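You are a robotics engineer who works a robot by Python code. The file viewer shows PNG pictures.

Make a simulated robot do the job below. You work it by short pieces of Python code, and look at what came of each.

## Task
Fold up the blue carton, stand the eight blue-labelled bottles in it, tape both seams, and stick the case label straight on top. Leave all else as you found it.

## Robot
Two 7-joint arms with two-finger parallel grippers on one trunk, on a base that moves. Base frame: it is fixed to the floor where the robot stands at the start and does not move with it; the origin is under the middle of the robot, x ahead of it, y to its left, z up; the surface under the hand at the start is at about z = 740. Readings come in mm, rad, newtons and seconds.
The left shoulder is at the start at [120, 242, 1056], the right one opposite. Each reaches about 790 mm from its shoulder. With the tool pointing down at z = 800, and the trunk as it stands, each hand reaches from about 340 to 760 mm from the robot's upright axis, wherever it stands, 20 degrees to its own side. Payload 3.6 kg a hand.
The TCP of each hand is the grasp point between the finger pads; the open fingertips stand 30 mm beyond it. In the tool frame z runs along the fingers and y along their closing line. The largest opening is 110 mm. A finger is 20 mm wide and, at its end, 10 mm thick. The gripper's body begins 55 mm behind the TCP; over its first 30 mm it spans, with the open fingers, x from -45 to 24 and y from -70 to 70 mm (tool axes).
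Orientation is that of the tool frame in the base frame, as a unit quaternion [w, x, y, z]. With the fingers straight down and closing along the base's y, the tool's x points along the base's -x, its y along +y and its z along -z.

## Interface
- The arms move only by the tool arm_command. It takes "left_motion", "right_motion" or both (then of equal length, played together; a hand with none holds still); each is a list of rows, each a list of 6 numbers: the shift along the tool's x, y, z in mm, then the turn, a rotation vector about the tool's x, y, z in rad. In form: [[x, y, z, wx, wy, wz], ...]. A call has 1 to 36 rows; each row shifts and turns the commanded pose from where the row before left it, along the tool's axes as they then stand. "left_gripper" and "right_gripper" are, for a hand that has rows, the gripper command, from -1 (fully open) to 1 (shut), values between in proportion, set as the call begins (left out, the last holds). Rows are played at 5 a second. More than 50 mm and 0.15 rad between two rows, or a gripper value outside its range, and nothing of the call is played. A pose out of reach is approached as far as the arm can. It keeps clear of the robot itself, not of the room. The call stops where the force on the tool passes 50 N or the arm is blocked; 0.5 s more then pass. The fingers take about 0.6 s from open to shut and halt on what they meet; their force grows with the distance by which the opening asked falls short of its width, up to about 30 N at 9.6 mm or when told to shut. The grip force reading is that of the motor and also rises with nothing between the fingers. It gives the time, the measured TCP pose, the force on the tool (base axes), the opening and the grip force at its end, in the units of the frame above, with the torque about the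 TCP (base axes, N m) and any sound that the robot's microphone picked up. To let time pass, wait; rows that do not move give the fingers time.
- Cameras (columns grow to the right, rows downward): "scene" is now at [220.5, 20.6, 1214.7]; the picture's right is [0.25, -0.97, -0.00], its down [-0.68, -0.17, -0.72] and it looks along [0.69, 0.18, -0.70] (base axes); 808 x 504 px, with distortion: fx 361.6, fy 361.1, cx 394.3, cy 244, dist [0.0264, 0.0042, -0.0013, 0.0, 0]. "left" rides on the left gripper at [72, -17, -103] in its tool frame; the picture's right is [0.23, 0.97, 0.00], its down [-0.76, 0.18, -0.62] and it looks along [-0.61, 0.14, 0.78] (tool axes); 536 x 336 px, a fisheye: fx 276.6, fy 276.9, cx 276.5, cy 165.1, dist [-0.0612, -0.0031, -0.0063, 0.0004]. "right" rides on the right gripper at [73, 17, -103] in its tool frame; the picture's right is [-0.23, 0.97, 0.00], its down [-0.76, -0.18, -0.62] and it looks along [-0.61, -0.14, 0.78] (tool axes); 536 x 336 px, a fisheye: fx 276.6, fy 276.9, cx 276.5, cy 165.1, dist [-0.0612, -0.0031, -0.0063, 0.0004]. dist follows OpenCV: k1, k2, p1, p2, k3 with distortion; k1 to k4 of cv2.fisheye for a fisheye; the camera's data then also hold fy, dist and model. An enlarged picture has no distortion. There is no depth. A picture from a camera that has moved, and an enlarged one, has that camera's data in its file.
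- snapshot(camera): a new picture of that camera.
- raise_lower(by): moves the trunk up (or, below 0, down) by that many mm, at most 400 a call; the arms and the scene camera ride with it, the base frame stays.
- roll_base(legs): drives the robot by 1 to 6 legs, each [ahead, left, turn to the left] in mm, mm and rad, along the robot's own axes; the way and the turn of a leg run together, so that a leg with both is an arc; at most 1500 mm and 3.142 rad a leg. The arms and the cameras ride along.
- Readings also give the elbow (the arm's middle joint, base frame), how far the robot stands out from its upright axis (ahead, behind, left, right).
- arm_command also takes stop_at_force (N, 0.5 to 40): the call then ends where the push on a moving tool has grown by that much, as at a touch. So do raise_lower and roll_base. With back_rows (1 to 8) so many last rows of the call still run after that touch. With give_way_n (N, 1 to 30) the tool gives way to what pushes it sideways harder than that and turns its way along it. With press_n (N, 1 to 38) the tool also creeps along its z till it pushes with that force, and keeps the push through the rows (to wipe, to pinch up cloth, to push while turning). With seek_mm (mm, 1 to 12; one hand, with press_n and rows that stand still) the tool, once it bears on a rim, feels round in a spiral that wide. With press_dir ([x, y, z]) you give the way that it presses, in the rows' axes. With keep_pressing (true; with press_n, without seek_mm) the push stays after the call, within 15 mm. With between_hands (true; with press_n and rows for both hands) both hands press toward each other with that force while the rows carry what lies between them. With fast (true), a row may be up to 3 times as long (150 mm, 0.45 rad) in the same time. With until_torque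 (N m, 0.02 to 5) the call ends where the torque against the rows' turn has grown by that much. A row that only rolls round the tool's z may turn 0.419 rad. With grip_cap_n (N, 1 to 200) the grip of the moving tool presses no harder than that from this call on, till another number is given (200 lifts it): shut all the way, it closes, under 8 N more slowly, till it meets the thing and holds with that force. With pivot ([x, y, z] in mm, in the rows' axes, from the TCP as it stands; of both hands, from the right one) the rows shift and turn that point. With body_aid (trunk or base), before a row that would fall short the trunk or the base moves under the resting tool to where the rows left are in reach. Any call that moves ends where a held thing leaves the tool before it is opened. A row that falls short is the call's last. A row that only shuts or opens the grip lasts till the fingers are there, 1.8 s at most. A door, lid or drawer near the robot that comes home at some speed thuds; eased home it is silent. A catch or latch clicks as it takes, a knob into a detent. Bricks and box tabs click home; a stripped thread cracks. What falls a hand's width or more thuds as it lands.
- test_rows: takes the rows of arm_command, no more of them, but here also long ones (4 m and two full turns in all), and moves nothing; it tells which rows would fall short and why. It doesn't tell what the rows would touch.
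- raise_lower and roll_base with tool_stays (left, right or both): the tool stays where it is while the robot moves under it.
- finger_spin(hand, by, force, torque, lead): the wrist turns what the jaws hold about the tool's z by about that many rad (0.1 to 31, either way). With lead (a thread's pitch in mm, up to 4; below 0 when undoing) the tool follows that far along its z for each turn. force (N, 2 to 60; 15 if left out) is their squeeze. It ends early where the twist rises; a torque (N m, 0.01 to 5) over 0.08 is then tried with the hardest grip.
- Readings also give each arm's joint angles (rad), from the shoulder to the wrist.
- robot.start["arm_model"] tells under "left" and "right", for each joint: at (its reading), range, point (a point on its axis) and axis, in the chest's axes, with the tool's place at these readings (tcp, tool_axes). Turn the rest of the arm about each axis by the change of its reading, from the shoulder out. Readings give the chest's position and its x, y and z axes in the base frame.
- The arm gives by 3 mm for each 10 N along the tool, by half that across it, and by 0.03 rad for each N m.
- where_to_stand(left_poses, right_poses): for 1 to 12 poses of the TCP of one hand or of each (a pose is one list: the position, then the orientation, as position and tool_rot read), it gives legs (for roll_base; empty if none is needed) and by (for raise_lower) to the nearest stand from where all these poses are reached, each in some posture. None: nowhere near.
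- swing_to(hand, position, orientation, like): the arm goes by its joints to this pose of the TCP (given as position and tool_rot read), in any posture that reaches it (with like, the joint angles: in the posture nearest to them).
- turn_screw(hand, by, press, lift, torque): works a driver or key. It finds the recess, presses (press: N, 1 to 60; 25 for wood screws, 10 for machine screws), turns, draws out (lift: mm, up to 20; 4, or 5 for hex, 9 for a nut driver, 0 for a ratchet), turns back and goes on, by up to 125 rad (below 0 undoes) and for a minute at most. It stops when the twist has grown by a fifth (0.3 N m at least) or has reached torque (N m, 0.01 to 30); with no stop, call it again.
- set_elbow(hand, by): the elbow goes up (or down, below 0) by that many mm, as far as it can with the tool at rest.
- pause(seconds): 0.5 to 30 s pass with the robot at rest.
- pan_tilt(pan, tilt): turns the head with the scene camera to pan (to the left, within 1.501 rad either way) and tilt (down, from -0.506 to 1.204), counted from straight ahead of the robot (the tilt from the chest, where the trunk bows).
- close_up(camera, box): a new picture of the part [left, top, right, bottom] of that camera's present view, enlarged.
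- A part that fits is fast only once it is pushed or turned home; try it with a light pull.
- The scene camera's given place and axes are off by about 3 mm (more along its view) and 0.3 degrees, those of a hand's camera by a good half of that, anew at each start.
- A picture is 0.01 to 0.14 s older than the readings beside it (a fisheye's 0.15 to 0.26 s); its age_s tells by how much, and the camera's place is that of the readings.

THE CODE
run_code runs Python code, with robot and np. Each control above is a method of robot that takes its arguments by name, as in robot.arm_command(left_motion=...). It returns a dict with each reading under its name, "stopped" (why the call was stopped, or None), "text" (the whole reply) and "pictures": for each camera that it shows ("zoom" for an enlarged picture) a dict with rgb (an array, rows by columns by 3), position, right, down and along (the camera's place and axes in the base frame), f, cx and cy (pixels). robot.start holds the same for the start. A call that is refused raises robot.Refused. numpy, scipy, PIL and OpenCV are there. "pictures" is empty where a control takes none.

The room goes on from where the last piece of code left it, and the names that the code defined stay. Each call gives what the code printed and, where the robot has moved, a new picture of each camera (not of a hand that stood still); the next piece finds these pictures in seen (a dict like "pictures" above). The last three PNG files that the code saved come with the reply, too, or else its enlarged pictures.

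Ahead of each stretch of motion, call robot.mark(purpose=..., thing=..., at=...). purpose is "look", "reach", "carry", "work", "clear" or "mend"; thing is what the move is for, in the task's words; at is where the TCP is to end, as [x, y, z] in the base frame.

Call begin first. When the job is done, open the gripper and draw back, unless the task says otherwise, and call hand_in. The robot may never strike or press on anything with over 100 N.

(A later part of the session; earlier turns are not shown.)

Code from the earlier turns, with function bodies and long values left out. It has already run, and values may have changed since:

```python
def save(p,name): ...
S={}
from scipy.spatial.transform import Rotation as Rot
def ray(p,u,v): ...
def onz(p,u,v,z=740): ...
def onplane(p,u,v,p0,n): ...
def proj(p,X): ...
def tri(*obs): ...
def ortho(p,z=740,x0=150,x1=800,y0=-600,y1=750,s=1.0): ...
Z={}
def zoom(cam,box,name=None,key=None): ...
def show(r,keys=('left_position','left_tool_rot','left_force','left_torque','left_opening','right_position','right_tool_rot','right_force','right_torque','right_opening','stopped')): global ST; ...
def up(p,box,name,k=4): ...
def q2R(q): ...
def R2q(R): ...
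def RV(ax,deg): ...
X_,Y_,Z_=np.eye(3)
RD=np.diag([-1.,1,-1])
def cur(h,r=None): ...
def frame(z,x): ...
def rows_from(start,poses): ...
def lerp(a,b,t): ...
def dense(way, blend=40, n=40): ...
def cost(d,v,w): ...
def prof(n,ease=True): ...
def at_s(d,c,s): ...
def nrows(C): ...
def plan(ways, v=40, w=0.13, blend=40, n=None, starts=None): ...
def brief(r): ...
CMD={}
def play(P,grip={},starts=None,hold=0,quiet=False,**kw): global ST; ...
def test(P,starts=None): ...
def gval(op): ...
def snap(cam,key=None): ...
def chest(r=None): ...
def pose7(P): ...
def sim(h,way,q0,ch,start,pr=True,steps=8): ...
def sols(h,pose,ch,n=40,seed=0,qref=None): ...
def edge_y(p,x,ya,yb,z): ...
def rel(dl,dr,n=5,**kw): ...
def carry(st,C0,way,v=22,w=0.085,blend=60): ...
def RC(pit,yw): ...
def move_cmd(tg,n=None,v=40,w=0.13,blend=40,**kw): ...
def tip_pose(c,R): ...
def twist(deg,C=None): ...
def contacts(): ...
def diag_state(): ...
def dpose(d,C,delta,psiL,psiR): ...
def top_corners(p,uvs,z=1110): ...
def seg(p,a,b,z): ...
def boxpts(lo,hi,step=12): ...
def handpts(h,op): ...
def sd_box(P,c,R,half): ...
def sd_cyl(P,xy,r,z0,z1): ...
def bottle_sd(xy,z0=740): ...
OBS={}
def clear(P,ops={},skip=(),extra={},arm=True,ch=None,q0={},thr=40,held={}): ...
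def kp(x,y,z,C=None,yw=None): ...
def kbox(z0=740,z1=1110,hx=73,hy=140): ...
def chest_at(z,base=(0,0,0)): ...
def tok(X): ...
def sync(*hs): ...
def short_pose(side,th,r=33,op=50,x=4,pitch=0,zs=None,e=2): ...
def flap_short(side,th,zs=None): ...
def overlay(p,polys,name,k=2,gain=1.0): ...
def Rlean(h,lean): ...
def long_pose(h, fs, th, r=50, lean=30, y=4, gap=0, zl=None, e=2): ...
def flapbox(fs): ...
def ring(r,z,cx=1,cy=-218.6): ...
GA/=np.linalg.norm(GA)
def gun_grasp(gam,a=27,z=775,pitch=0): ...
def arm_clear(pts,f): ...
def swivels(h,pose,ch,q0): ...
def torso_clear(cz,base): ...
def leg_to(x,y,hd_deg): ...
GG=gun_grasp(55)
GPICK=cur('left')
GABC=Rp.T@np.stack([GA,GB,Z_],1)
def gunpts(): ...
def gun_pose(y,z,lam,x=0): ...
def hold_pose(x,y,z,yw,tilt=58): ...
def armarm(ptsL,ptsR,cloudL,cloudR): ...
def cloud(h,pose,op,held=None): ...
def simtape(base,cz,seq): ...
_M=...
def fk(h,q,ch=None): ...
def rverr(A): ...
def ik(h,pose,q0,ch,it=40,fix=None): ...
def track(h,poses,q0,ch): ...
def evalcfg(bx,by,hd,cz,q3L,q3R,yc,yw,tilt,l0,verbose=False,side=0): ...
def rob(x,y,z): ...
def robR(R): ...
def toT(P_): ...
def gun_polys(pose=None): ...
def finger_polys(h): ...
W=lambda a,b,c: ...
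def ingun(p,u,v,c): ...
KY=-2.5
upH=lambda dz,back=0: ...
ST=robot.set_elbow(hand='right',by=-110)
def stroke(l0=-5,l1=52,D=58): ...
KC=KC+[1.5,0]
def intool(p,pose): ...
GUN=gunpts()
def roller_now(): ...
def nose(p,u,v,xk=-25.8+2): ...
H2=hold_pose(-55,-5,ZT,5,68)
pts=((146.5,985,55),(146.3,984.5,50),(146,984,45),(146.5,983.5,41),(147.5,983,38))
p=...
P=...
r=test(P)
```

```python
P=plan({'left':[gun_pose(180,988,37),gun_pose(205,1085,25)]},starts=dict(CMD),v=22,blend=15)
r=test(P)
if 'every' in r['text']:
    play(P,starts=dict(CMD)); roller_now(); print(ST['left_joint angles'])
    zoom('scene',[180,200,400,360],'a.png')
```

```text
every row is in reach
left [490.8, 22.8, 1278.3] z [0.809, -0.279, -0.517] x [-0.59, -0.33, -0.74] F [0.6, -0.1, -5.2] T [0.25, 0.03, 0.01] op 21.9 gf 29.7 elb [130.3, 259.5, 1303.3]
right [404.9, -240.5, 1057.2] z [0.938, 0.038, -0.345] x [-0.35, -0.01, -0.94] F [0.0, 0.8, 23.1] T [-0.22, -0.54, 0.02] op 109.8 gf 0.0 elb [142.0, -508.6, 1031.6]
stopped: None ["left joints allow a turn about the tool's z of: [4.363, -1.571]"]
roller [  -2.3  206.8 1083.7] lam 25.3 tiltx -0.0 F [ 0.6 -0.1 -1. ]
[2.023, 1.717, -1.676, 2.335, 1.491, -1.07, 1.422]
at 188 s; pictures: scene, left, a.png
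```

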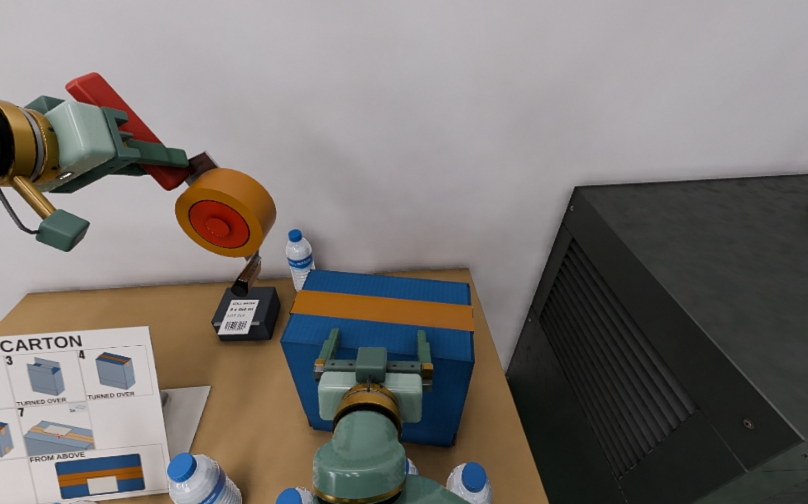

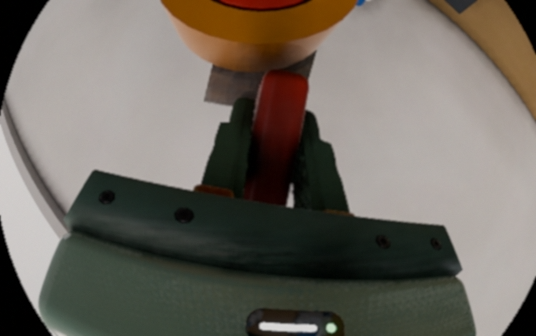

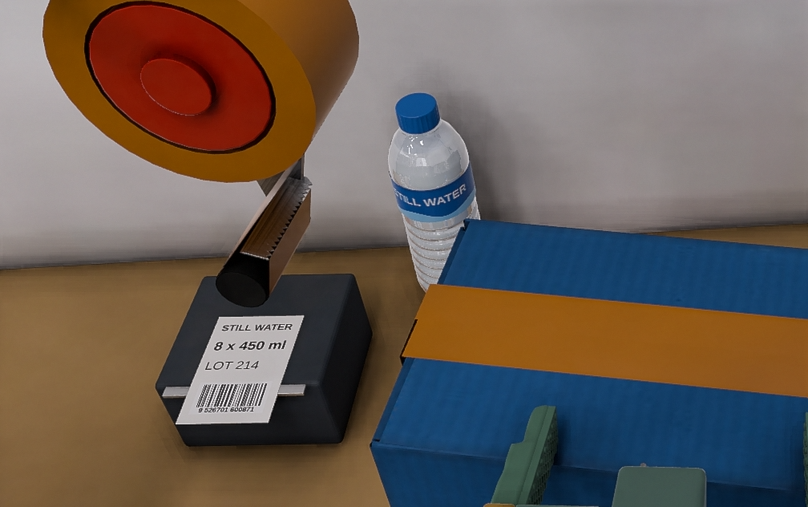

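```python
def roll_pose(h,C,ph,tau,camup,sq=0,hl=140,yw=0):
    # C: middle between the walls; ph: roll about y; tau: tilt in the carton's frame (toward its first up)
    sd=1 if h=='left' else -1; t=np.radians(tau)
    z=np.array([0,-sd*np.cos(t),-np.sin(t)]); x=np.array([0,-sd*np.sin(t),np.cos(t)])*(1 if camup else -1)
    Rr=RV(Z_,yw)@RV(Y_,ph); R=Rr@frame(z,x)
    off=8*abs(np.sin(t))
    tip=np.array(C,float)+Rr@np.array([0,sd*(hl+off-sq),0])
    return (tip-30*R[:,2],R)
def roll_path(h,dirn,camup,C0=(487,-237,925),C1=(487,-290,855),tau=40,zt=1090,n=13,**kw):
    C0=np.array(C0,float); C1=np.array(C1,float); out=[]
    for s in np.linspace(0,1,4)[:-1]: out.append(roll_pose(h,C0+(np.r_[C0[:2],zt-60]-C0)*s,0,tau,camup,**kw))
    for s in np.linspace(0,1,n):
        C=C0+(C1-C0)*s; C[2]=zt-60+60*np.sin(np.pi*s)
        out.append(roll_pose(h,C,dirn*180*s,tau*np.cos(np.pi*s),camup,**kw))
    for s in np.linspace(0,1,4)[1:]: out.append(roll_pose(h,np.r_[C1[:2],zt-60]*(1-s)+C1*s,dirn*180,-tau,camup,**kw))
    return out
res=[]
for cz in (1250,1320):
  ch=chest_at(cz,(0,-260,0))
  for dirn in (1,-1):
    for camup in (0,1):
      row=[]
      for h in ('left','right'):
        W_=roll_path(h,dirn,camup); best=None
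        for q3 in (-1.0,-1.5,-2.0):
          for w in ((1.5,-1.5,0),(1.5,-1.5,2.5),(1.5,-1.5,-2.5),(-1.5,1.0,0),(-1.5,1.0,2.5),(-1.5,1.0,-2.5)):
            q,e,r_,_=ik(h,W_[0],[1.2,0.8,q3,1.5,*w],ch,it=50,fix=2)
            if e+300*r_>2: continue
            Q,PT,E,mg,dq=track(h,W_,q,ch)
            if E<2:
                cc=min(arm_clear(p_,OBS[k]) for p_ in PT for k in ('card','unit'))
                res.append((cz,dirn,camup,h,round(mg,2),round(dq,2),int(cc),Q[0].round(1).tolist(),Q[-1].round(1).tolist()))
seen_=set()
for r in sorted(res,key=lambda r:(r[:4],-r[4])):
    k=r[:4]+(np.sign(r[7][5]),)
    if k not in seen_: seen_.add(k); print(r)
```

```text
(1250, -1, 0, 'left', np.float64(0.57), np.float64(0.49), 37, [0.9, 0.8, -1.0, 1.5, -1.6, 1.3, 1.5], [0.8, 0.6, -0.9, 1.4, -1.8, 1.3, -1.7])
(1250, -1, 0, 'right', np.float64(0.55), np.float64(0.54), 91, [0.9, 0.8, -1.0, 1.5, -1.7, 1.3, 1.6], [0.7, 0.7, -0.8, 1.3, -1.7, 1.4, -1.8])
(1250, -1, 1, 'left', np.float64(0.06), np.float64(0.43), 37, [0.9, 0.8, -1.0, 1.5, 2.3, -1.3, 2.2], [0.5, 0.2, -0.2, 1.4, 1.8, -1.9, -0.8])
(1250, -1, 1, 'right', np.float64(0.0), np.float64(0.47), 101, [0.9, 0.8, -1.0, 1.5, 2.2, -1.3, 2.3], [0.7, -0.2, 0.7, 1.3, 1.6, -2.9, -0.6])
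(1250, 1, 0, 'left', np.float64(0.01), np.float64(0.6), 37, [0.9, 0.8, -1.0, 1.5, 2.3, -1.3, -0.9], [1.4, 0.7, -2.0, 1.4, 2.9, -0.7, 1.6])
(1250, 1, 0, 'right', np.float64(0.01), np.float64(0.62), 97, [0.9, 0.8, -1.0, 1.5, 2.2, -1.3, -0.8], [1.3, 0.8, -1.9, 1.3, 2.9, -0.9, 1.6])
(1250, 1, 1, 'left', np.float64(0.55), np.float64(0.59), 37, [0.9, 0.8, -1.0, 1.5, -1.6, 1.3, -1.6], [1.1, 0.7, -1.5, 1.4, -1.2, 0.9, 1.4])
(1250, 1, 1, 'right', np.float64(0.58), np.float64(0.52), 90, [0.9, 0.8, -1.0, 1.5, -1.7, 1.3, -1.5], [1.0, 0.8, -1.3, 1.3, -1.3, 1.1, 1.3])
(1320, -1, 0, 'left', np.float64(0.74), np.float64(0.5), 43, [0.8, 0.7, -1.0, 1.2, -1.6, 1.3, 1.3], [0.7, 0.5, -0.9, 1.0, -1.7, 1.3, -1.9])
(1320, -1, 0, 'right', np.float64(0.71), np.float64(0.54), 106, [0.8, 0.6, -1.0, 1.3, -1.7, 1.3, 1.4], [0.7, 0.5, -0.9, 0.9, -1.7, 1.4, -2.1])
(1320, -1, 1, 'left', np.float64(0.09), np.float64(0.41), 43, [0.8, 0.7, -1.0, 1.2, 2.3, -1.3, 2.0], [0.5, 0.3, -0.4, 1.0, 1.8, -1.6, -1.1])
(1320, -1, 1, 'right', np.float64(0.05), np.float64(0.44), 106, [0.8, 0.6, -1.0, 1.3, 2.2, -1.3, 2.1], [0.5, 0.3, -0.2, 0.9, 1.8, -1.8, -1.1])
(1320, 1, 0, 'left', np.float64(0.01), np.float64(0.49), 43, [0.8, 0.7, -1.0, 1.2, 2.3, -1.3, -1.1], [1.1, 0.6, -1.8, 1.0, 2.8, -0.9, 1.5])
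(1320, 1, 0, 'right', np.float64(0.01), np.float64(0.47), 106, [1.1, 0.7, -1.5, 1.3, 2.5, -1.0, -1.2], [1.1, 0.6, -1.7, 0.9, 2.9, -1.1, 1.5])
(1320, 1, 1, 'left', np.float64(0.71), np.float64(0.56), 43, [0.8, 0.7, -1.0, 1.2, -1.6, 1.3, -1.8], [0.9, 0.6, -1.4, 1.0, -1.2, 1.0, 1.2])
(1320, 1, 1, 'right', np.float64(0.75), np.float64(0.5), 106, [0.8, 0.6, -1.0, 1.3, -1.7, 1.3, -1.7], [0.9, 0.6, -1.3, 0.9, -1.3, 1.2, 1.0])
at 188 s; pictures: none, as the robot has not moved
```

```python
import inspect, time
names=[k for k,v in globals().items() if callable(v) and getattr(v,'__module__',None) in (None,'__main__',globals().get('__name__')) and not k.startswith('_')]
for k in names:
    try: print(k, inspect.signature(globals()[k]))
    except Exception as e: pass
print(ST['text'])
p=robot.snapshot(camera='scene')['pictures']['scene']
from PIL import Image
Image.fromarray(p['rgb']).resize((1616,1008),Image.LANCZOS).save('a.png')
```

```text
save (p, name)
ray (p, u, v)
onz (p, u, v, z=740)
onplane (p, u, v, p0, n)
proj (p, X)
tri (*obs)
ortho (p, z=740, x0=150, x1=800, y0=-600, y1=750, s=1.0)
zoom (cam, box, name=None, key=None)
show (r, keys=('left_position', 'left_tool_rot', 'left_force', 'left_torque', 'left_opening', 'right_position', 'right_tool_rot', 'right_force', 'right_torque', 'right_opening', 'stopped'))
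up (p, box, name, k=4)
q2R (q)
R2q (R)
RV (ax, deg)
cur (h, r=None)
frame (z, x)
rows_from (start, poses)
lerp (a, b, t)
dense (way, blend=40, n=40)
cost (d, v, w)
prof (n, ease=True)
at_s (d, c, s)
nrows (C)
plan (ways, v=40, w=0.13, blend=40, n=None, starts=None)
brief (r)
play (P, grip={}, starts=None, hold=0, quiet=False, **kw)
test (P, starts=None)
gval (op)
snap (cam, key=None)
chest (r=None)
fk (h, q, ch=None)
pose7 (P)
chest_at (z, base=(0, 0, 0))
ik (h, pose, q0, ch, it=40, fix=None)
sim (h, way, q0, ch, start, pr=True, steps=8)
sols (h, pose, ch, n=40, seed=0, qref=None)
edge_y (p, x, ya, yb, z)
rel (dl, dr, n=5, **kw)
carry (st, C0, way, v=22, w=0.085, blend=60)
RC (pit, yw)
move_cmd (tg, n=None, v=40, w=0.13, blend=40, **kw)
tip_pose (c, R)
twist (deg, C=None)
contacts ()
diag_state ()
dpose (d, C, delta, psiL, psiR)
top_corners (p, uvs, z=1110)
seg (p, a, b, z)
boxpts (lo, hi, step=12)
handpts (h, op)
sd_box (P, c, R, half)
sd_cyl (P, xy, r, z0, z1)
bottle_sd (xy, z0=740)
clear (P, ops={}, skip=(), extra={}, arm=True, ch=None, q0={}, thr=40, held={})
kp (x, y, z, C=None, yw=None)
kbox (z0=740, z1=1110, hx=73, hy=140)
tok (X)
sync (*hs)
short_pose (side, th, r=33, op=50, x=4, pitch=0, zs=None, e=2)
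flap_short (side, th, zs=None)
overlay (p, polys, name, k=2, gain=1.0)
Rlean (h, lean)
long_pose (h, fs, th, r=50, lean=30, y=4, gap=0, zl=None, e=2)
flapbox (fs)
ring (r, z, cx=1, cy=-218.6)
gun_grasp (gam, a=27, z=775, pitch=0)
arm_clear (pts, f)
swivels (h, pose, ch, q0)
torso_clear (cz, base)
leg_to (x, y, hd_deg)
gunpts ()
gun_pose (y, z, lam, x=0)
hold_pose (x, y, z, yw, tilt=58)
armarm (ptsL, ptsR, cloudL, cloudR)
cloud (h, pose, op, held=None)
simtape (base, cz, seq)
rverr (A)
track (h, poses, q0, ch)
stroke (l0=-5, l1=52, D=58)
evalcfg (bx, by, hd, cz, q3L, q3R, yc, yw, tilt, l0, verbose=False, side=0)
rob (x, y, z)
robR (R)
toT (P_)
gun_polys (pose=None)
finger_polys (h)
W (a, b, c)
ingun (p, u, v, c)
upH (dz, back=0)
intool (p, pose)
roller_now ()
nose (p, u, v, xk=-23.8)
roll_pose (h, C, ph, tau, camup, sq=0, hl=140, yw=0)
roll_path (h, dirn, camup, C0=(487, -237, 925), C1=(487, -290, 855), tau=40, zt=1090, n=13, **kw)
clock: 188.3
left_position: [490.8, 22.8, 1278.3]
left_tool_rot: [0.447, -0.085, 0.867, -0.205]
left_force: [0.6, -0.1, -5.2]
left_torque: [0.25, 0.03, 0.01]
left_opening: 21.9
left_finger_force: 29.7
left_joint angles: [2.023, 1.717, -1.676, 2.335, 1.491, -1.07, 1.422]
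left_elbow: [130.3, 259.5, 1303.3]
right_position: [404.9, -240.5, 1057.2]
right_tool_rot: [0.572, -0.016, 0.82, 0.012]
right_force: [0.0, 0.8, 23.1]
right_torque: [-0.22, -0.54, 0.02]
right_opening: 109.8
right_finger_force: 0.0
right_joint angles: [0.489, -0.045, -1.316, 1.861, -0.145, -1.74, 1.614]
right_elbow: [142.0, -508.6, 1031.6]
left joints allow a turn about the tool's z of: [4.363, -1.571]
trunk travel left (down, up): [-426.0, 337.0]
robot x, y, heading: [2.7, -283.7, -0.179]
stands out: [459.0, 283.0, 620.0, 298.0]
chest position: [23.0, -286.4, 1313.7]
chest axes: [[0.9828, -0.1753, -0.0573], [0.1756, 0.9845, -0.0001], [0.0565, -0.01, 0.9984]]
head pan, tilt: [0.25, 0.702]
at 188 s; pictures: a.png
```

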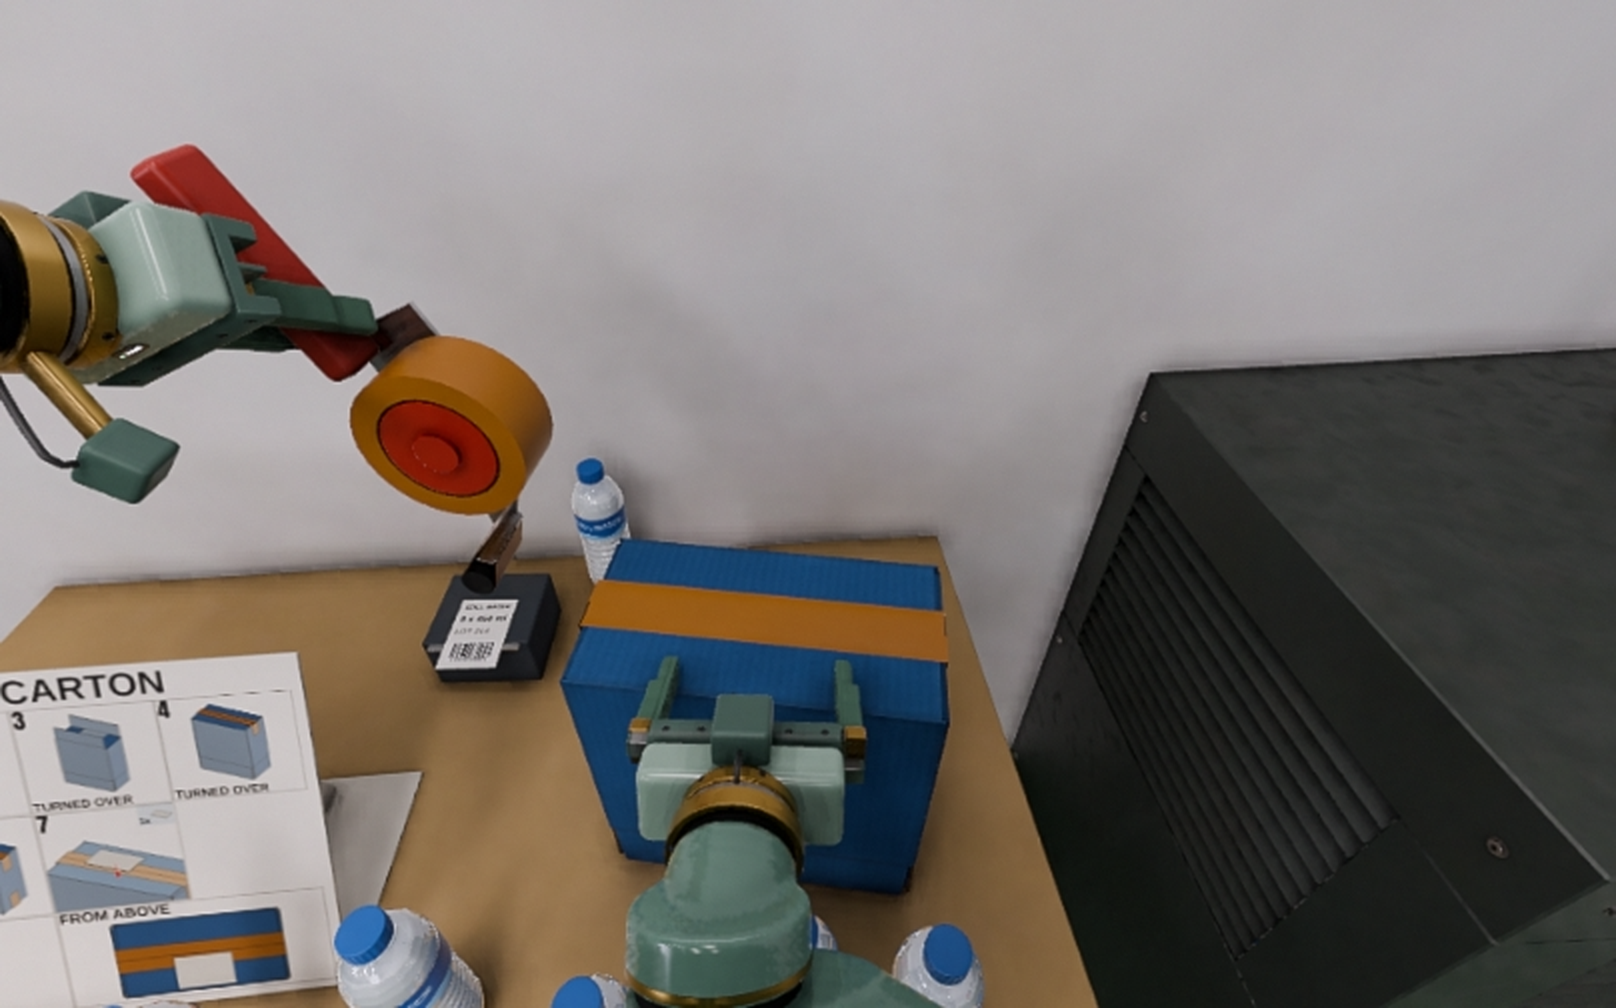

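```python
p=snap('scene','s_now')
im=ortho(p,z=740,x0=250,x1=900,y0=-550,y1=300,s=1.5); Image.fromarray(im).save('a.png')
pz=zoom('scene',[190,220,350,360],'b.png','disp0')
q=np.array(ST['left_joint angles']); _,_,pts,_=fk('left',q)
print(np.round(pts), np.linalg.norm(pts[3]-pts[1]), np.linalg.norm(pts[5]-pts[3]), np.linalg.norm(cur('left')[0]-pts[5]))
print(np.round(GABC,3)); print(GPICK, GG)
print((GUN@GABC).min(0),(GUN@GABC).max(0))
```

```text
[[  72. -119. 1313.]
 [  84.  -52. 1313.]
 [  88.   42. 1307.]
 [ 125.  259. 1303.]
 [ 207.  214. 1330.]
 [ 337.   75. 1378.]
 [ 381.   60. 1349.]] 313.4104341834944 289.4380694288338 190.87280187124964
[[ 0.8  0.   0.6]
 [ 0.  -1.   0. ]
 [ 0.6  0.  -0.8]]
(array([644.1, 364.2, 776.6]), array([[-0.2,  1. , -0.1],
       [ 0.8,  0.2,  0.6],
       [ 0.6,  0. , -0.8]])) (array([643.8, 362.2, 775. ]), array([[-0.2,  1. , -0.1],
       [ 0.8,  0.2,  0.6],
       [ 0.6,  0. , -0.8]]))
[-96.3 -46.5 -34.5] [210.2  77.5  22. ]
at 188 s; pictures: a.png, b.png
```

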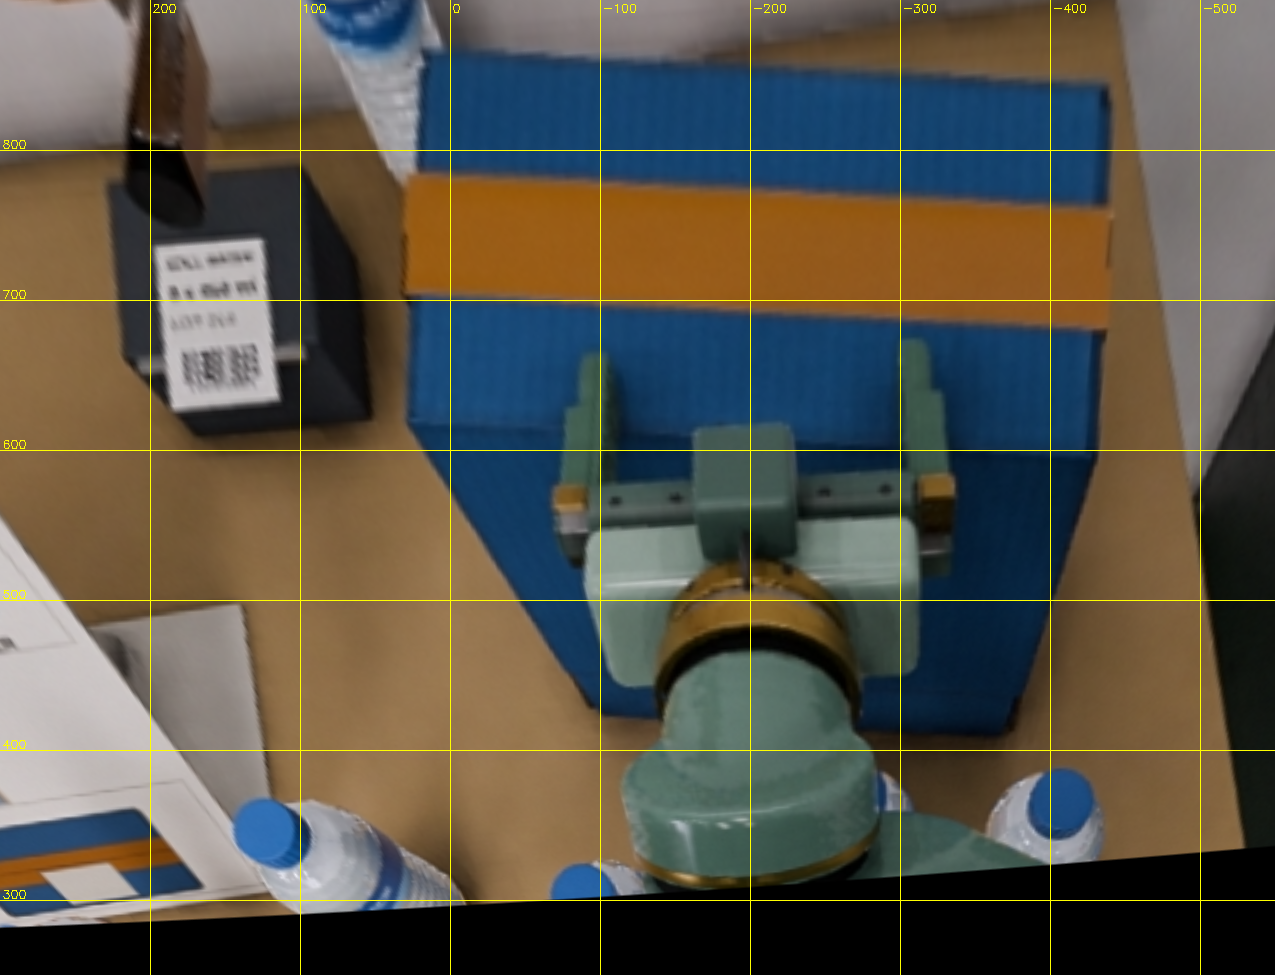

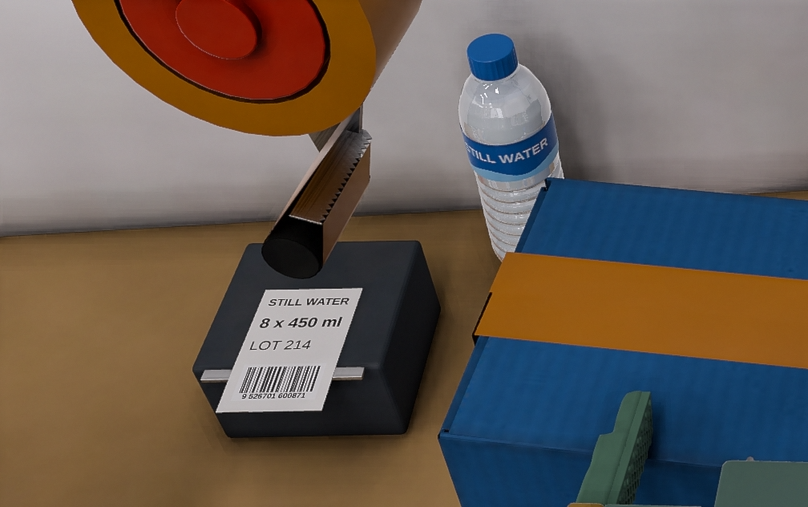

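```python
print(list(S), list(Z))
print('far cap', onz(Z['disp0'],491,47,946), 'disp corners', onz(Z['disp0'],406,434,740), onz(Z['disp0'],228,437,740), onz(Z['disp0'],441,310,740))
p0=robot.start['pictures']['scene']
Image.fromarray(ortho(p0,z=740,x0=250,x1=950,y0=-550,y1=300,s=1.3)).save('a.png')
yaw0=np.degrees(np.arctan2(GA[1],GA[0]))
def gun_rest(x,y,yaw,dz=0): return (np.array([x,y,GPICK[0][2]+dz]),RV(Z_,yaw-yaw0)@GPICK[1])
res=[]
ob={**OBS,'carton':kbox(740,1042,73,141)}
H=np.vstack(list(handpts('left',52).values())+[GUN])
for yaw in range(-70,1,5):
  for x in range(500,680,10):
    for y in range(-60,50,10):
        P_=gun_rest(x,y,yaw); W_=P_[0]+H[::3]@P_[1].T
        d={k:ob[k](W_).min() for k in ('b_far','b_c','card','disp','carton','wall')}
        k=min(d,key=d.get); res.append((round(float(d[k]),1),k,x,y,yaw))
res.sort(reverse=True)
for r_ in res[:15]: print(r_)
```

```text
['L', 'D', 'R', '0', 'rw0', 'lw0', 'L2', 'lw1', 'rw1', 'R2', 'M1', 'fr', 'fl', 'rw2', 'lw2', 'M2', 'lw3', 'g0', 'g1', 's_now'] ['c1', 'c2', 'gun0', 'gunS', 'gunL', 'gunR', 'noseS', 'noseL', 'noseR', 'labS', 'c3', 'c4', 'c5', 'hand', 'botfar', 'botr', 'c6', 'foldR', 'foldL', 'foldR2', 'u1', 'u2', 'u3', 'u4', 'u5', 'u6', 'u7', 'u8', 't1', 't2', 't3', 't4', 't5', 't6', 't7', 't8', 't9', 't10', 'gunL2', 'gunL3', 'gunH', 't11', 't12', 'gunH2', 't13', 't14', 'gunH3', 'n1', 't15', 'n2', 'disp0']
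far cap [776.8   0.8 946. ] disp corners [618.1  50.  740. ] [607.2 167.1 740. ] [724.2  59.8 740. ]
(40.2, 'card', 560, -10, -30)
(39.1, 'card', 550, -10, -30)
(37.7, 'card', 540, -10, -30)
(36.8, 'carton', 560, -20, -35)
(36.6, 'disp', 570, -10, -30)
(35.6, 'disp', 570, -20, -35)
(34.8, 'disp', 670, -60, -50)
(34.4, 'carton', 550, -20, -35)
(34.3, 'card', 560, -20, -40)
(34.1, 'disp', 570, -10, -35)
(33.8, 'b_far', 670, -60, -45)
(33.7, 'disp', 570, -10, -25)
(33.4, 'carton', 660, -60, -50)
(32.9, 'carton', 570, -20, -30)
(32.8, 'disp', 570, -20, -40)
at 188 s; pictures: a.png
```

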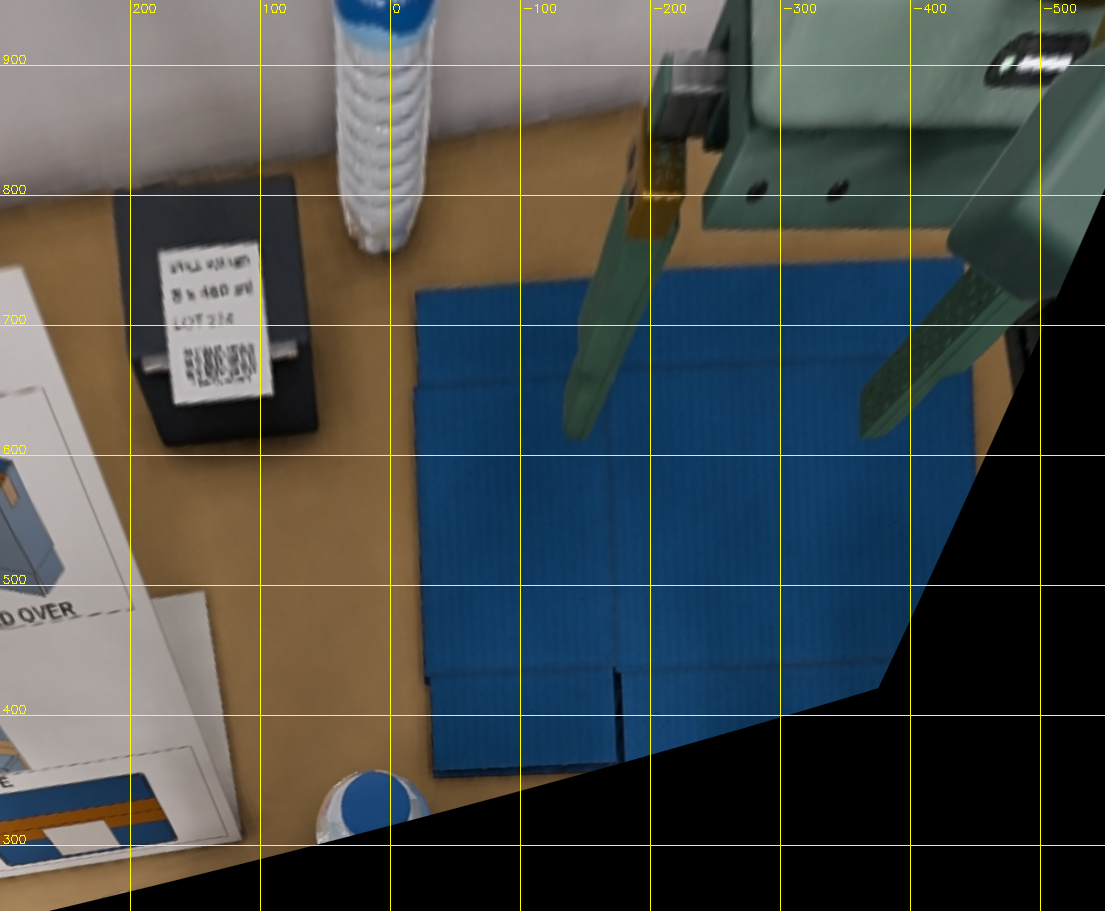

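```python
np.set_printoptions(precision=2,suppress=True,linewidth=160)
sync()
GR=gun_rest(560,-10,-28)
ch=chest(); qL=np.array(ST['left_joint angles']); qR=np.array(ST['right_joint angles'])
print('rot needed',np.degrees(np.linalg.norm(rverr(GR[1]@cur('left')[1].T))), rverr(GR[1]@cur('left')[1].T))
P=plan({'left':[gun_rest(520,0,-28,380),gun_rest(560,-10,-28,150),GR]},v=45,w=0.14)
Q,PT,E,mg,dq=track('left',P['left'],qL,ch); print(len(Q),E,mg,dq); print(Q[::3]); print(Q[-1])
for q,pts in sols('left',GR,ch): print(q, pts[3])
for h in ('left','right'):
  for camup in (0,1):
    P0=roll_pose(h,(487,-237,925),0,40,camup,yw=KY)
    for q,pts in sols(h,P0,ch): print(h,camup,q,pts[3].round())
```

```text
rot needed 144.6110692144667 [-1.66  0.88  1.69]
28 186.0674605925846 0.0 1.890849052496516
[[ 2.02  1.71 -1.68  2.34  1.47 -1.08  1.51]
 [ 1.99  1.66 -1.71  2.35  1.4  -1.17  2.  ]
 [ 1.97  1.59 -1.73  2.33  1.41 -1.26  2.48]
 [ 1.95  1.53 -1.75  2.28  1.46 -1.3   2.89]
 [ 0.87  1.48 -0.67  2.2   1.57 -1.36  3.  ]
 [ 2.61  1.43 -2.57  2.08  1.69 -1.04  3.  ]
 [ 2.48  1.35 -2.57  1.94  1.83 -0.79  3.  ]
 [ 2.06  1.06 -2.57  1.7   1.95 -0.21  3.  ]
 [ 1.58  0.83 -2.57  1.48  2.86  0.21  2.09]
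 [ 1.08  0.76 -2.1   1.07  2.82  0.07  1.98]]
[ 1.08  0.76 -2.1   1.07  2.82  0.07  1.98]
[ 1.07  0.76 -2.1   1.08  2.86  0.07  1.94] [ 315.33  106.39 1172.03]
[ 0.29  0.2   0.25  1.08 -2.84  1.04 -1.11] [ 192.64   -2.2  1022.83]
[ 0.75  0.81 -1.46  1.08  1.18 -0.26 -2.91] [ 272.49  122.96 1133.17]
[ 1.23  0.66 -2.48  1.08  2.    0.22  3.  ] [ 340.67   81.21 1191.17]
[ 0.91  0.8  -1.77  1.08 -2.21  0.14  0.48] [ 293.01  118.47 1152.6 ]
[ 1.22  0.66 -2.45  1.08 -1.03 -0.21 -0.06] [ 339.15   83.13 1190.1 ]
[ 1.02  0.78 -1.98  1.08 -2.74  0.08  1.17] [ 307.1   111.8  1165.12]
[ 0.38  0.64 -0.62  1.08  1.14 -0.63  3.  ] [ 218.31   99.75 1073.38]
[ 0.59 -0.17  1.12  1.08  2.86  1.24 -1.76] [ 245.59 -108.11 1049.92]
[ 1.04  0.77 -2.03  1.08  0.18 -0.07 -1.65] [ 310.4   109.68 1167.84]
[ 1.08  0.75 -2.12  1.08 -0.36 -0.08 -1.04] [ 316.72  105.26 1173.08]
left 0 [ 1.12 -0.25  1.66  1.38  1.15  2.86 -0.76] [ 341. -146. 1160.]
left 0 [ 1.63  0.91 -2.51  1.38 -2.82 -0.89 -2.  ] [ 329.  143. 1289.]
left 0 [ 0.36  0.32  0.25  1.38 -2.86  2.3   0.77] [ 216.   33. 1041.]
left 0 [ 0.85  1.05 -1.26  1.38 -1.18  1.12  1.2 ] [ 261.  178. 1194.]
left 0 [ 1.65  0.88 -2.57  1.38 -0.08  0.89  0.63] [ 333.  138. 1294.]
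left 0 [ 1.19  1.06 -1.76  1.38  2.83 -0.98 -1.55] [ 285.  175. 1232.]
left 0 [ 0.42  0.83 -0.46  1.38  2.21 -1.53 -1.02] [ 224.  147. 1115.]
left 1 [ 0.9   1.06 -1.33  1.38  2.6  -1.09  1.77] [ 265.  178. 1200.]
left 1 [ 0.36  0.33  0.24  1.38 -2.84  2.28 -2.36] [ 215.   35. 1042.]
left 1 [ 1.65  0.88 -2.57  1.38 -0.08  0.89 -2.51] [ 333.  138. 1294.]
left 1 [ 0.96  1.06 -1.42  1.38 -1.07  1.06 -1.97] [ 269.  178. 1207.]
left 1 [ 0.43  0.14  0.49  1.38  2.86  2.66 -2.77] [ 229.  -19. 1037.]
left 1 [ 1.64  0.89 -2.53  1.38 -2.79 -0.89  1.12] [ 330.  141. 1291.]
left 1 [ 0.36  0.71 -0.25  1.38 -2.05  1.7  -1.97] [ 216.  125. 1090.]
right 0 [ 0.65 -0.4   0.47  1.16  2.53  2.36  0.47] [ 202. -452. 1086.]
right 0 [ 1.61  0.2  -2.57  1.16 -2.52 -0.82 -1.98] [ 295. -627. 1281.]
right 0 [ 0.6  -0.03 -0.17  1.16 -2.86  1.98  1.03] [ 184. -546. 1060.]
right 0 [ 0.97  0.41 -1.23  1.16 -1.6   1.19  1.47] [ 219. -668. 1138.]
right 0 [ 1.59  0.21 -2.53  1.16  0.14  0.81  0.77] [ 293. -631. 1278.]
right 0 [ 1.33  0.41 -1.92  1.16  2.81 -0.85 -1.41] [ 259. -675. 1216.]
right 0 [ 1.39  0.38 -2.05  1.16 -0.59  0.81  1.2 ] [ 266. -670. 1230.]
right 0 [ 0.73  0.25 -0.7   1.16  1.88 -1.56 -0.87] [ 194. -624. 1087.]
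right 1 [ 1.31  0.42 -1.89  1.16  2.77 -0.86  1.76] [ 257. -676. 1212.]
right 1 [ 0.6  -0.02 -0.18  1.16 -2.84  1.98 -2.1 ] [ 184. -548. 1060.]
right 1 [ 1.6   0.2  -2.57  1.16  0.2   0.82 -2.4 ] [ 295. -627. 1281.]
right 1 [ 1.09  0.44 -1.47  1.16 -1.34  1.05 -1.69] [ 232. -677. 1165.]
right 1 [ 0.88  0.38 -1.06  1.16  2.09 -1.3   2.18] [ 210. -658. 1121.]
right 1 [ 0.6  -0.27  0.23  1.16  2.85  2.26 -2.46] [ 192. -483. 1069.]
right 1 [ 1.36  0.4  -1.99  1.16 -0.68  0.83 -1.9 ] [ 263. -672. 1223.]
right 1 [ 1.6   0.21 -2.54  1.16 -2.56 -0.81  1.18] [ 294. -630. 1279.]
at 188 s; pictures: none, as the robot has not moved
```

```python
def mirrorq(h,pose,q0,ch):
    return ik(h,pose,q0,ch,it=100)
for cz in (1220,1313):
  ch_=chest_at(cz,(2.7,-283.7,-0.179))
  for h,seeds in (('left',[(1,1,[0.96,1.06,-1.42,1.38,-1.07,1.06,-1.97]),(-1,0,[0.85,1.05,-1.26,1.38,-1.18,1.12,1.2])]),
                ('right',[(1,0,[0.73,0.25,-0.7,1.16,1.88,-1.56,-0.87]),(-1,1,[0.73,0.25,-0.7,1.16,1.88,-1.56,2.27])])):
    for dirn,camup,q0 in seeds:
      for tau in (40,25):
        PP=roll_path(h,dirn,camup,tau=tau,yw=KY,n=25)
        q,e,r_,pts=ik(h,PP[0],q0,ch_,it=100)
        Q,PT,E,mg,dq=track(h,PP,q,ch_)
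        rg=_M[h]['rg']; j=np.unravel_index(np.argmin(np.minimum(Q-rg[:,0],rg[:,1]-Q)),Q.shape)
        print(cz,h,dirn,camup,tau,'E%.0f mg%.2f'%(E,mg),j,Q[0],Q[-1],'elb ymin',min(p[3][1] for p in PT).round(),'zmin',min(p[3][2] for p in PT).round())
```

```text
1220 left 1 1 40 E0 mg0.41 (np.int64(22), np.int64(3)) [ 1.15  1.27 -1.38  1.68 -1.14  1.1  -1.75] [ 1.18  1.09 -1.6   1.6  -1.03  0.86  1.38] elb ymin 176.0 zmin 1134.0
1220 left 1 1 25 E0 mg0.56 (np.int64(22), np.int64(3)) [ 0.95  1.23 -1.27  1.53 -0.84  1.19 -2.11] [ 1.09  1.05 -1.61  1.43 -0.6   1.    0.88] elb ymin 169.0 zmin 1115.0
1220 left -1 0 40 E0 mg0.46 (np.int64(8), np.int64(3)) [ 1.    1.25 -1.2   1.68 -1.22  1.15  1.41] [ 0.86  1.06 -1.15  1.6  -1.33  1.02 -1.67] elb ymin 171.0 zmin 1096.0
1220 left -1 0 25 E0 mg0.61 (np.int64(8), np.int64(3)) [ 0.83  1.21 -1.1   1.53 -0.92  1.22  1.07] [ 0.59  0.95 -0.84  1.43 -1.19  1.21 -2.02] elb ymin 162.0 zmin 1050.0
1220 right 1 0 40 E0 mg0.05 (np.int64(11), np.int64(4)) [ 0.84  0.37 -0.72  1.5   1.96 -1.65 -0.52] [ 1.44  0.58 -1.92  1.32  2.78 -0.88  1.75] elb ymin -798.0 zmin 1009.0
1220 right 1 0 25 E0 mg0.10 (np.int64(12), np.int64(4)) [ 0.73  0.33 -0.58  1.4   2.12 -1.61 -0.76] [ 1.07  0.57 -1.39  1.14  2.76 -1.19  1.73] elb ymin -784.0 zmin 986.0
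1220 right -1 1 40 E0 mg0.07 (np.int64(30), np.int64(1)) [ 0.84  0.37 -0.72  1.5   1.96 -1.65  2.62] [ 0.68 -0.33  0.44  1.32  1.53 -2.71 -0.6 ] elb ymin -686.0 zmin 960.0
1220 right -1 1 25 E0 mg0.17 (np.int64(30), np.int64(1)) [ 0.73  0.33 -0.59  1.4   2.12 -1.61  2.38] [ 0.68 -0.23  0.48  1.14  1.74 -2.61 -0.69] elb ymin -676.0 zmin 966.0
1313 left 1 1 40 E0 mg0.47 (np.int64(27), np.int64(2)) [ 0.96  1.07 -1.42  1.39 -1.07  1.06 -1.97] [ 1.16  0.84 -1.93  1.21 -0.55  0.83  0.92] elb ymin 123.0 zmin 1199.0
1313 left 1 1 25 E0 mg0.64 (np.int64(0), np.int64(6)) [ 0.83  0.99 -1.31  1.17 -0.83  1.28 -2.36] [ 0.99  0.76 -1.82  0.93 -0.37  1.19  0.52] elb ymin 103.0 zmin 1159.0
1313 left -1 0 40 E0 mg0.64 (np.int64(8), np.int64(3)) [ 0.85  1.06 -1.25  1.39 -1.18  1.11  1.2 ] [ 0.62  0.79 -0.94  1.21 -1.48  1.16 -1.93] elb ymin 124.0 zmin 1120.0
1313 left -1 0 25 E0 mg0.66 (np.int64(30), np.int64(6)) [ 0.74  0.98 -1.16  1.17 -0.94  1.31  0.82] [ 0.57  0.67 -0.82  0.93 -1.31  1.4  -2.34] elb ymin 96.0 zmin 1096.0
1313 right 1 0 40 E0 mg0.07 (np.int64(12), np.int64(4)) [ 0.73  0.25 -0.7   1.16  1.88 -1.56 -0.86] [ 1.09  0.37 -1.67  0.82  2.73 -1.1   1.63] elb ymin -774.0 zmin 1085.0
1313 right 1 0 25 E4 mg0.08 (np.int64(30), np.int64(4)) [ 0.69  0.2  -0.58  0.97  2.1  -1.6  -1.12] [ 0.96  0.09 -1.14  0.14  2.78 -1.66  1.48] elb ymin -753.0 zmin 1077.0
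1313 right -1 1 40 E0 mg0.21 (np.int64(19), np.int64(4)) [ 0.73  0.25 -0.7   1.16  1.88 -1.56  2.28] [ 0.66 -0.05  0.08  0.82  1.4  -1.94 -1.16] elb ymin -665.0 zmin 1046.0
1313 right -1 1 25 E2 mg0.19 (np.int64(30), np.int64(3)) [ 0.69  0.2  -0.58  0.97  2.1  -1.6   2.03] [ 0.88  0.    0.28  0.22  1.44 -1.83 -1.56] elb ymin -650.0 zmin 1050.0
at 188 s; pictures: none, as the robot has not moved
```

```python
from scipy.interpolate import PchipInterpolator
from scipy.spatial.transform import Slerp
from scipy.ndimage import gaussian_filter1d
def curve(tp,ps,tr,Rs,m=240,sm=0.035):
    # positions through (tp,ps), orientations through (tr,Rs); both smoothed, ends kept
    s=np.linspace(0,1,m); P_=np.stack([np.interp(s,tp,np.array(ps,float)[:,i]) for i in range(3)],1)
    Qs=Slerp(tr,Rot.from_matrix(np.array(Rs)))(s).as_quat()
    for i in range(1,m):
        if Qs[i]@Qs[i-1]<0: Qs[i]=-Qs[i]
    def smo(A):
        k=m-1; B=np.vstack([2*A[0]-A[k:0:-1],A,2*A[-1]-A[-2::-1]]); return gaussian_filter1d(B,sm*m,axis=0)[k:k+m]
    if sm: P_=smo(P_); Qs=smo(Qs)
    Rm=Rot.from_quat(Qs).as_matrix()
    return [(P_[i],Rm[i]) for i in range(m)]
def ccost(c,v,w):
    d=[max(np.linalg.norm(b[0]-a[0])/v,np.linalg.norm(rverr(b[1]@a[1].T))/w,1e-6) for a,b in zip(c[:-1],c[1:])]
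    return np.r_[0,np.cumsum(d)]
def timed(cs,v=45,w=0.135,n=None,common=False):
    C={h:ccost(c,v,w) for h,c in cs.items()}
    if common:
        cc=np.r_[0,np.cumsum(np.max([np.diff(x) for x in C.values()],axis=0))]; C={h:cc for h in cs}
    N=n or nrows(max(c[-1] for c in C.values())); out={}
    for h,c in cs.items():
        u=np.interp(np.array(prof(N))*C[h][-1],C[h],np.arange(len(c))); out[h]=[]
        for x in u:
            i=min(int(x),len(c)-2); out[h].append(lerp(c[i],c[i+1],x-i))
    return out
def rollway(R0,R1,sign,k=6):
    # R0 -> R1, rolling about the tool's z in the given sense
    z0,z1=R0[:,2],R1[:,2]; ax=np.cross(z0,z1); an=np.arctan2(np.linalg.norm(ax),z0@z1); ax=ax/max(np.linalg.norm(ax),1e-9)
    M=(Rot.from_rotvec(ax*an).as_matrix()@R0).T@R1; ro=np.arctan2(M[1,0],M[0,0])
    if sign and ro*sign<0: ro+=sign*2*np.pi
    return [Rot.from_rotvec(ax*an*t).as_matrix()@R0@Rot.from_rotvec([0,0,ro*t]).as_matrix() for t in np.linspace(0,1,k+1)]
def show_track(h,PP,q0=None,ch=None,every=4):
    Q,PT,E,mg,dq=track(h,PP,np.array(ST[h+'_joint angles']) if q0 is None else q0,ch or chest())
    print(h,'rows',len(Q),'E%.0f margin %.2f maxstep %.2f'%(E,mg,dq))
    if every:
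        for i in list(range(0,len(Q)-1,every))+[len(Q)-1]: print('  ',i,Q[i],PT[i][3].round())
    return Q,PT
sync()
L0=cur('left'); R0=cur('right')
Rs=rollway(L0[1],GR[1],+1)
cL=curve([0,0.35,0.72,1],[L0[0],(515,15,1215),(558,-8,1010),GR[0]+[0,0,14]],list(np.linspace(0,0.75,7))+[1],Rs+[GR[1]])
TR0=roll_pose('right',(KC[0],KC[1],925),0,40,1,sq=-25,yw=KY)
cR=curve([0,0.12,0.45,0.75,1],[R0[0],R0[0]+[0,-10,55],(430,-390,1150),(470,-445,1060),TR0[0]],[0,0.1,0.5,0.9,1],[R0[1],R0[1],RV(Z_,-35)@RV(Y_,-10)@RD,TR0[1],TR0[1]])
P=timed({'left':cL,'right':cR})
QL,_=show_track('left',P['left']); QR,_=show_track('right',P['right'])
clear(P,ops={'right':90},extra={'carton':kbox(740,1042,73,141)},held={'left':GUN},thr=60)
r=test(P)
```

```text
left rows 34 E0 margin 0.18 maxstep 0.15
   0 [ 2.02  1.71 -1.68  2.33  1.49 -1.06  1.36] [ 126.  259. 1304.]
   4 [ 1.99  1.68 -1.71  2.29  1.51 -1.06  0.84] [ 135.  257. 1307.]
   8 [ 1.96  1.64 -1.73  2.25  1.52 -1.06  0.29] [ 147.  255. 1310.]
   12 [ 1.93  1.6  -1.76  2.21  1.54 -1.05 -0.26] [ 159.  252. 1313.]
   16 [ 1.86  1.54 -1.83  2.15  1.46 -0.96 -0.79] [ 176.  248. 1314.]
   20 [ 1.77  1.45 -1.92  2.06  1.34 -0.84 -1.31] [ 202.  238. 1312.]
   24 [ 1.69  1.34 -1.99  1.94  1.26 -0.71 -1.82] [ 234.  223. 1306.]
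   28 [ 1.57  1.18 -2.09  1.76  1.14 -0.53 -2.31] [ 273.  197. 1290.]
   32 [ 1.07  0.88 -1.94  1.24  0.69 -0.18 -2.16] [ 303.  135. 1188.]
   33 [ 1.02  0.83 -1.93  1.15  0.66 -0.13 -2.16] [ 303.  123. 1173.]
right rows 34 E511 margin 0.00 maxstep 1.15
   0 [ 0.49 -0.05 -1.3   1.89 -0.12 -1.76  1.59] [ 143. -508. 1035.]
   4 [ 0.41 -0.23 -1.01  2.01  0.13 -2.09  1.46] [ 131. -456. 1037.]
   8 [ 0.46 -0.37 -0.74  2.    0.54 -2.6   1.68] [ 151. -421. 1060.]
   12 [ 0.49 -0.4  -0.36  1.91  0.64 -2.86  1.72] [ 165. -424. 1068.]
   16 [ 0.66 -0.4   0.08  1.82  0.41 -2.86  1.61] [ 206. -443. 1093.]
   20 [ 0.88 -0.4   0.52  1.84  0.32 -2.86  1.65] [ 246. -461. 1131.]
   24 [ 1.15 -0.4   1.07  1.85  0.27 -2.86  1.66] [ 282. -478. 1188.]
   28 [ 1.12 -0.4   1.22  1.54  0.58 -2.86  1.98] [ 278. -479. 1177.]
   32 [ 0.69 -0.4   0.56  1.2   1.21 -2.52  2.3 ] [ 209. -456. 1091.]
   33 [ 0.7  -0.4   0.58  1.15  1.13 -2.44  2.21] [ 210. -456. 1092.]
left q end [1.02, 0.83, -1.93, 1.15, 0.66, -0.13, -2.16] ik err 0.2 rows 34
right q end [0.7, -0.4, 0.58, 1.15, 1.13, -2.44, 2.21] ik err 511.5 rows 34
hand-hand 142 at 1
   ('right', 'fing', 'carton') (8.1, 0)
   ('left', 'held', 'table') (16.1, 33)
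   ('left', 'fing', 'table') (20.2, 33)
   ('left', 'fore', 'card') (31.0, 33)
   ('left', 'wrist', 'card') (36.4, 32)
   ('left', 'body', 'carton') (36.6, 33)
   ('left', 'held', 'disp') (37.4, 32)
   ('left', 'held', 'b_far') (48.5, 33)
   ('left', 'held', 'carton') (56.3, 33)
   ('left', 'body', 'disp') (56.3, 33)
   ('left', 'fing', 'disp') (56.7, 33)
   ('left', 'fing', 'carton') (59.7, 33)
right hand would fall short: row 10, 11, 12, 13, 14, 15, 16, 17 (row 10: the arm would meet the robot's body; short by 12.0 mm and 0.087 rad; another posture of the arm reaches the last pose; with body_aid the robot looks for a place from which the rows are in reach)
at 188 s; pictures: scene
```

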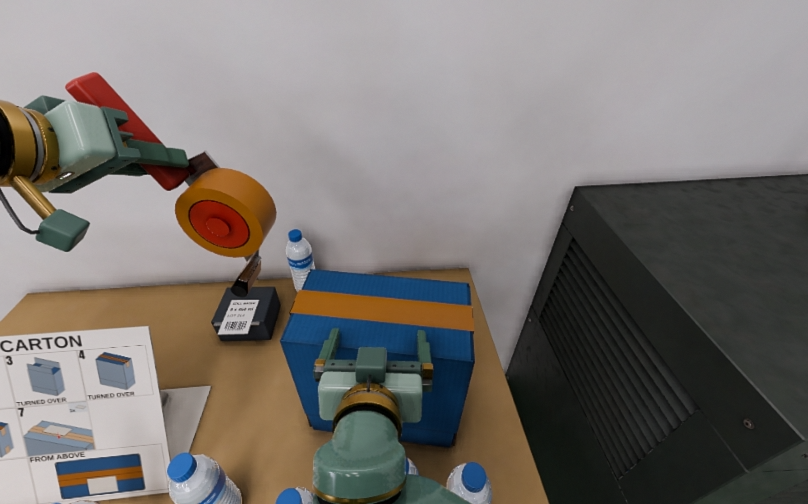

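```python
def jcurve(h,qs,ts=None,P0=None,P1=None,ch=None,m=240,sm=0.05):
    # tool path of a joint-space line through qs; ends are pinned to P0, P1
    ch=ch or chest(); qs=np.array(qs,float); ts=np.linspace(0,1,len(qs)) if ts is None else ts; s=np.linspace(0,1,m)
    Q=np.stack([np.interp(s,ts,qs[:,i]) for i in range(7)],1); k=m-1
    Q=gaussian_filter1d(np.vstack([2*Q[0]-Q[k:0:-1],Q,2*Q[-1]-Q[-2::-1]]),sm*m,axis=0)[k:k+m]
    c=[fk(h,q,ch)[:2] for q in Q]; out=[]
    d0=(P0[0]-c[0][0],rverr(P0[1]@c[0][1].T)) if P0 is not None else (np.zeros(3),np.zeros(3))
    d1=(P1[0]-c[-1][0],rverr(P1[1]@c[-1][1].T)) if P1 is not None else (np.zeros(3),np.zeros(3))
    for t,(p,R) in zip(s,c): out.append((p+(1-t)*d0[0]+t*d1[0],Rot.from_rotvec((1-t)*d0[1]+t*d1[1]).as_matrix()@R))
    return out
ch=chest(); qR=np.array(ST['right_joint angles'])
qa=ik('right',(R0[0]+[0,-25,50],R0[1]),qR,ch)[0]
qT=ik('right',TR0,[0.73,0.25,-0.7,1.16,1.88,-1.56,2.28],ch,it=100)[0]
print(qa,qT)
for via in (None,):
    c=jcurve('right',[qR,qa,qT],[0,0.15,1],R0,TR0)
    for P_ in c[::20]: print(P_[0].round(),P_[1][:,2],P_[1][:,0])
    P2=timed({'right':c}); show_track('right',P2['right']); clear(P2,ops={'right':90},extra={'carton':kbox(740,1042,73,141)},thr=60)
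```

```text
[ 0.5  -0.04 -1.22  2.02 -0.04 -1.84  1.5 ] [ 0.73  0.3  -0.68  1.15  1.92 -1.6   2.25]
[ 405. -240. 1057.] [ 0.94  0.04 -0.35] [-0.35 -0.01 -0.94]
[ 406. -253. 1082.] [ 0.94  0.04 -0.35] [-0.35 -0.01 -0.94]
[ 413. -265. 1084.] [ 0.91  0.04 -0.41] [-0.41  0.01 -0.91]
[ 426. -277. 1047.] [ 0.84  0.05 -0.54] [-0.54  0.07 -0.84]
[ 437. -292. 1005.] [ 0.73  0.07 -0.68] [-0.68  0.17 -0.71]
[ 443. -310.  968.] [ 0.6   0.09 -0.8 ] [-0.78  0.29 -0.55]
[ 445. -329.  939.] [ 0.45  0.13 -0.88] [-0.83  0.42 -0.37]
[ 445. -347.  919.] [ 0.31  0.19 -0.93] [-0.81  0.56 -0.16]
[ 446. -364.  907.] [ 0.19  0.28 -0.94] [-0.73  0.68  0.06]
[ 448. -380.  904.] [ 0.09  0.39 -0.92] [-0.59  0.76  0.27]
[ 454. -395.  910.] [ 0.03  0.52 -0.85] [-0.4   0.79  0.47]
[ 464. -412.  924.] [ 0.01  0.65 -0.76] [-0.18  0.75  0.64]
right rows 21 E0 margin 0.22 maxstep 0.12
   0 [ 0.49 -0.04 -1.28  1.91 -0.1  -1.77  1.58] [ 143. -512. 1035.]
   4 [ 0.43 -0.03 -0.98  1.81  0.31 -1.74  1.51] [ 132. -517. 1029.]
   8 [ 0.39 -0.08 -0.67  1.62  0.65 -1.81  1.58] [ 128. -506. 1028.]
   12 [ 0.42 -0.15 -0.36  1.44  0.95 -1.98  1.76] [ 142. -496. 1035.]
   16 [ 0.51 -0.18 -0.07  1.28  1.24 -2.15  2.06] [ 167. -500. 1049.]
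   20 [ 0.6  -0.16  0.13  1.15  1.47 -2.23  2.33] [ 189. -515. 1064.]
right q end [0.6, -0.16, 0.13, 1.15, 1.47, -2.23, 2.33] ik err 0.0 rows 21
   ('right', 'fing', 'carton') (-72.7, 8)
   ('right', 'body', 'carton') (-56.7, 10)
   ('right', 'cam', 'carton') (-24.1, 14)
   ('right', 'wrist', 'carton') (-13.6, 11)
   ('right', 'fore', 'carton') (26.0, 10)
   ('right', 'cam', 'b_r2') (39.1, 6)
   ('right', 'body', 'b_r3') (54.6, 10)
at 188 s; pictures: none, as the robot has not moved
```

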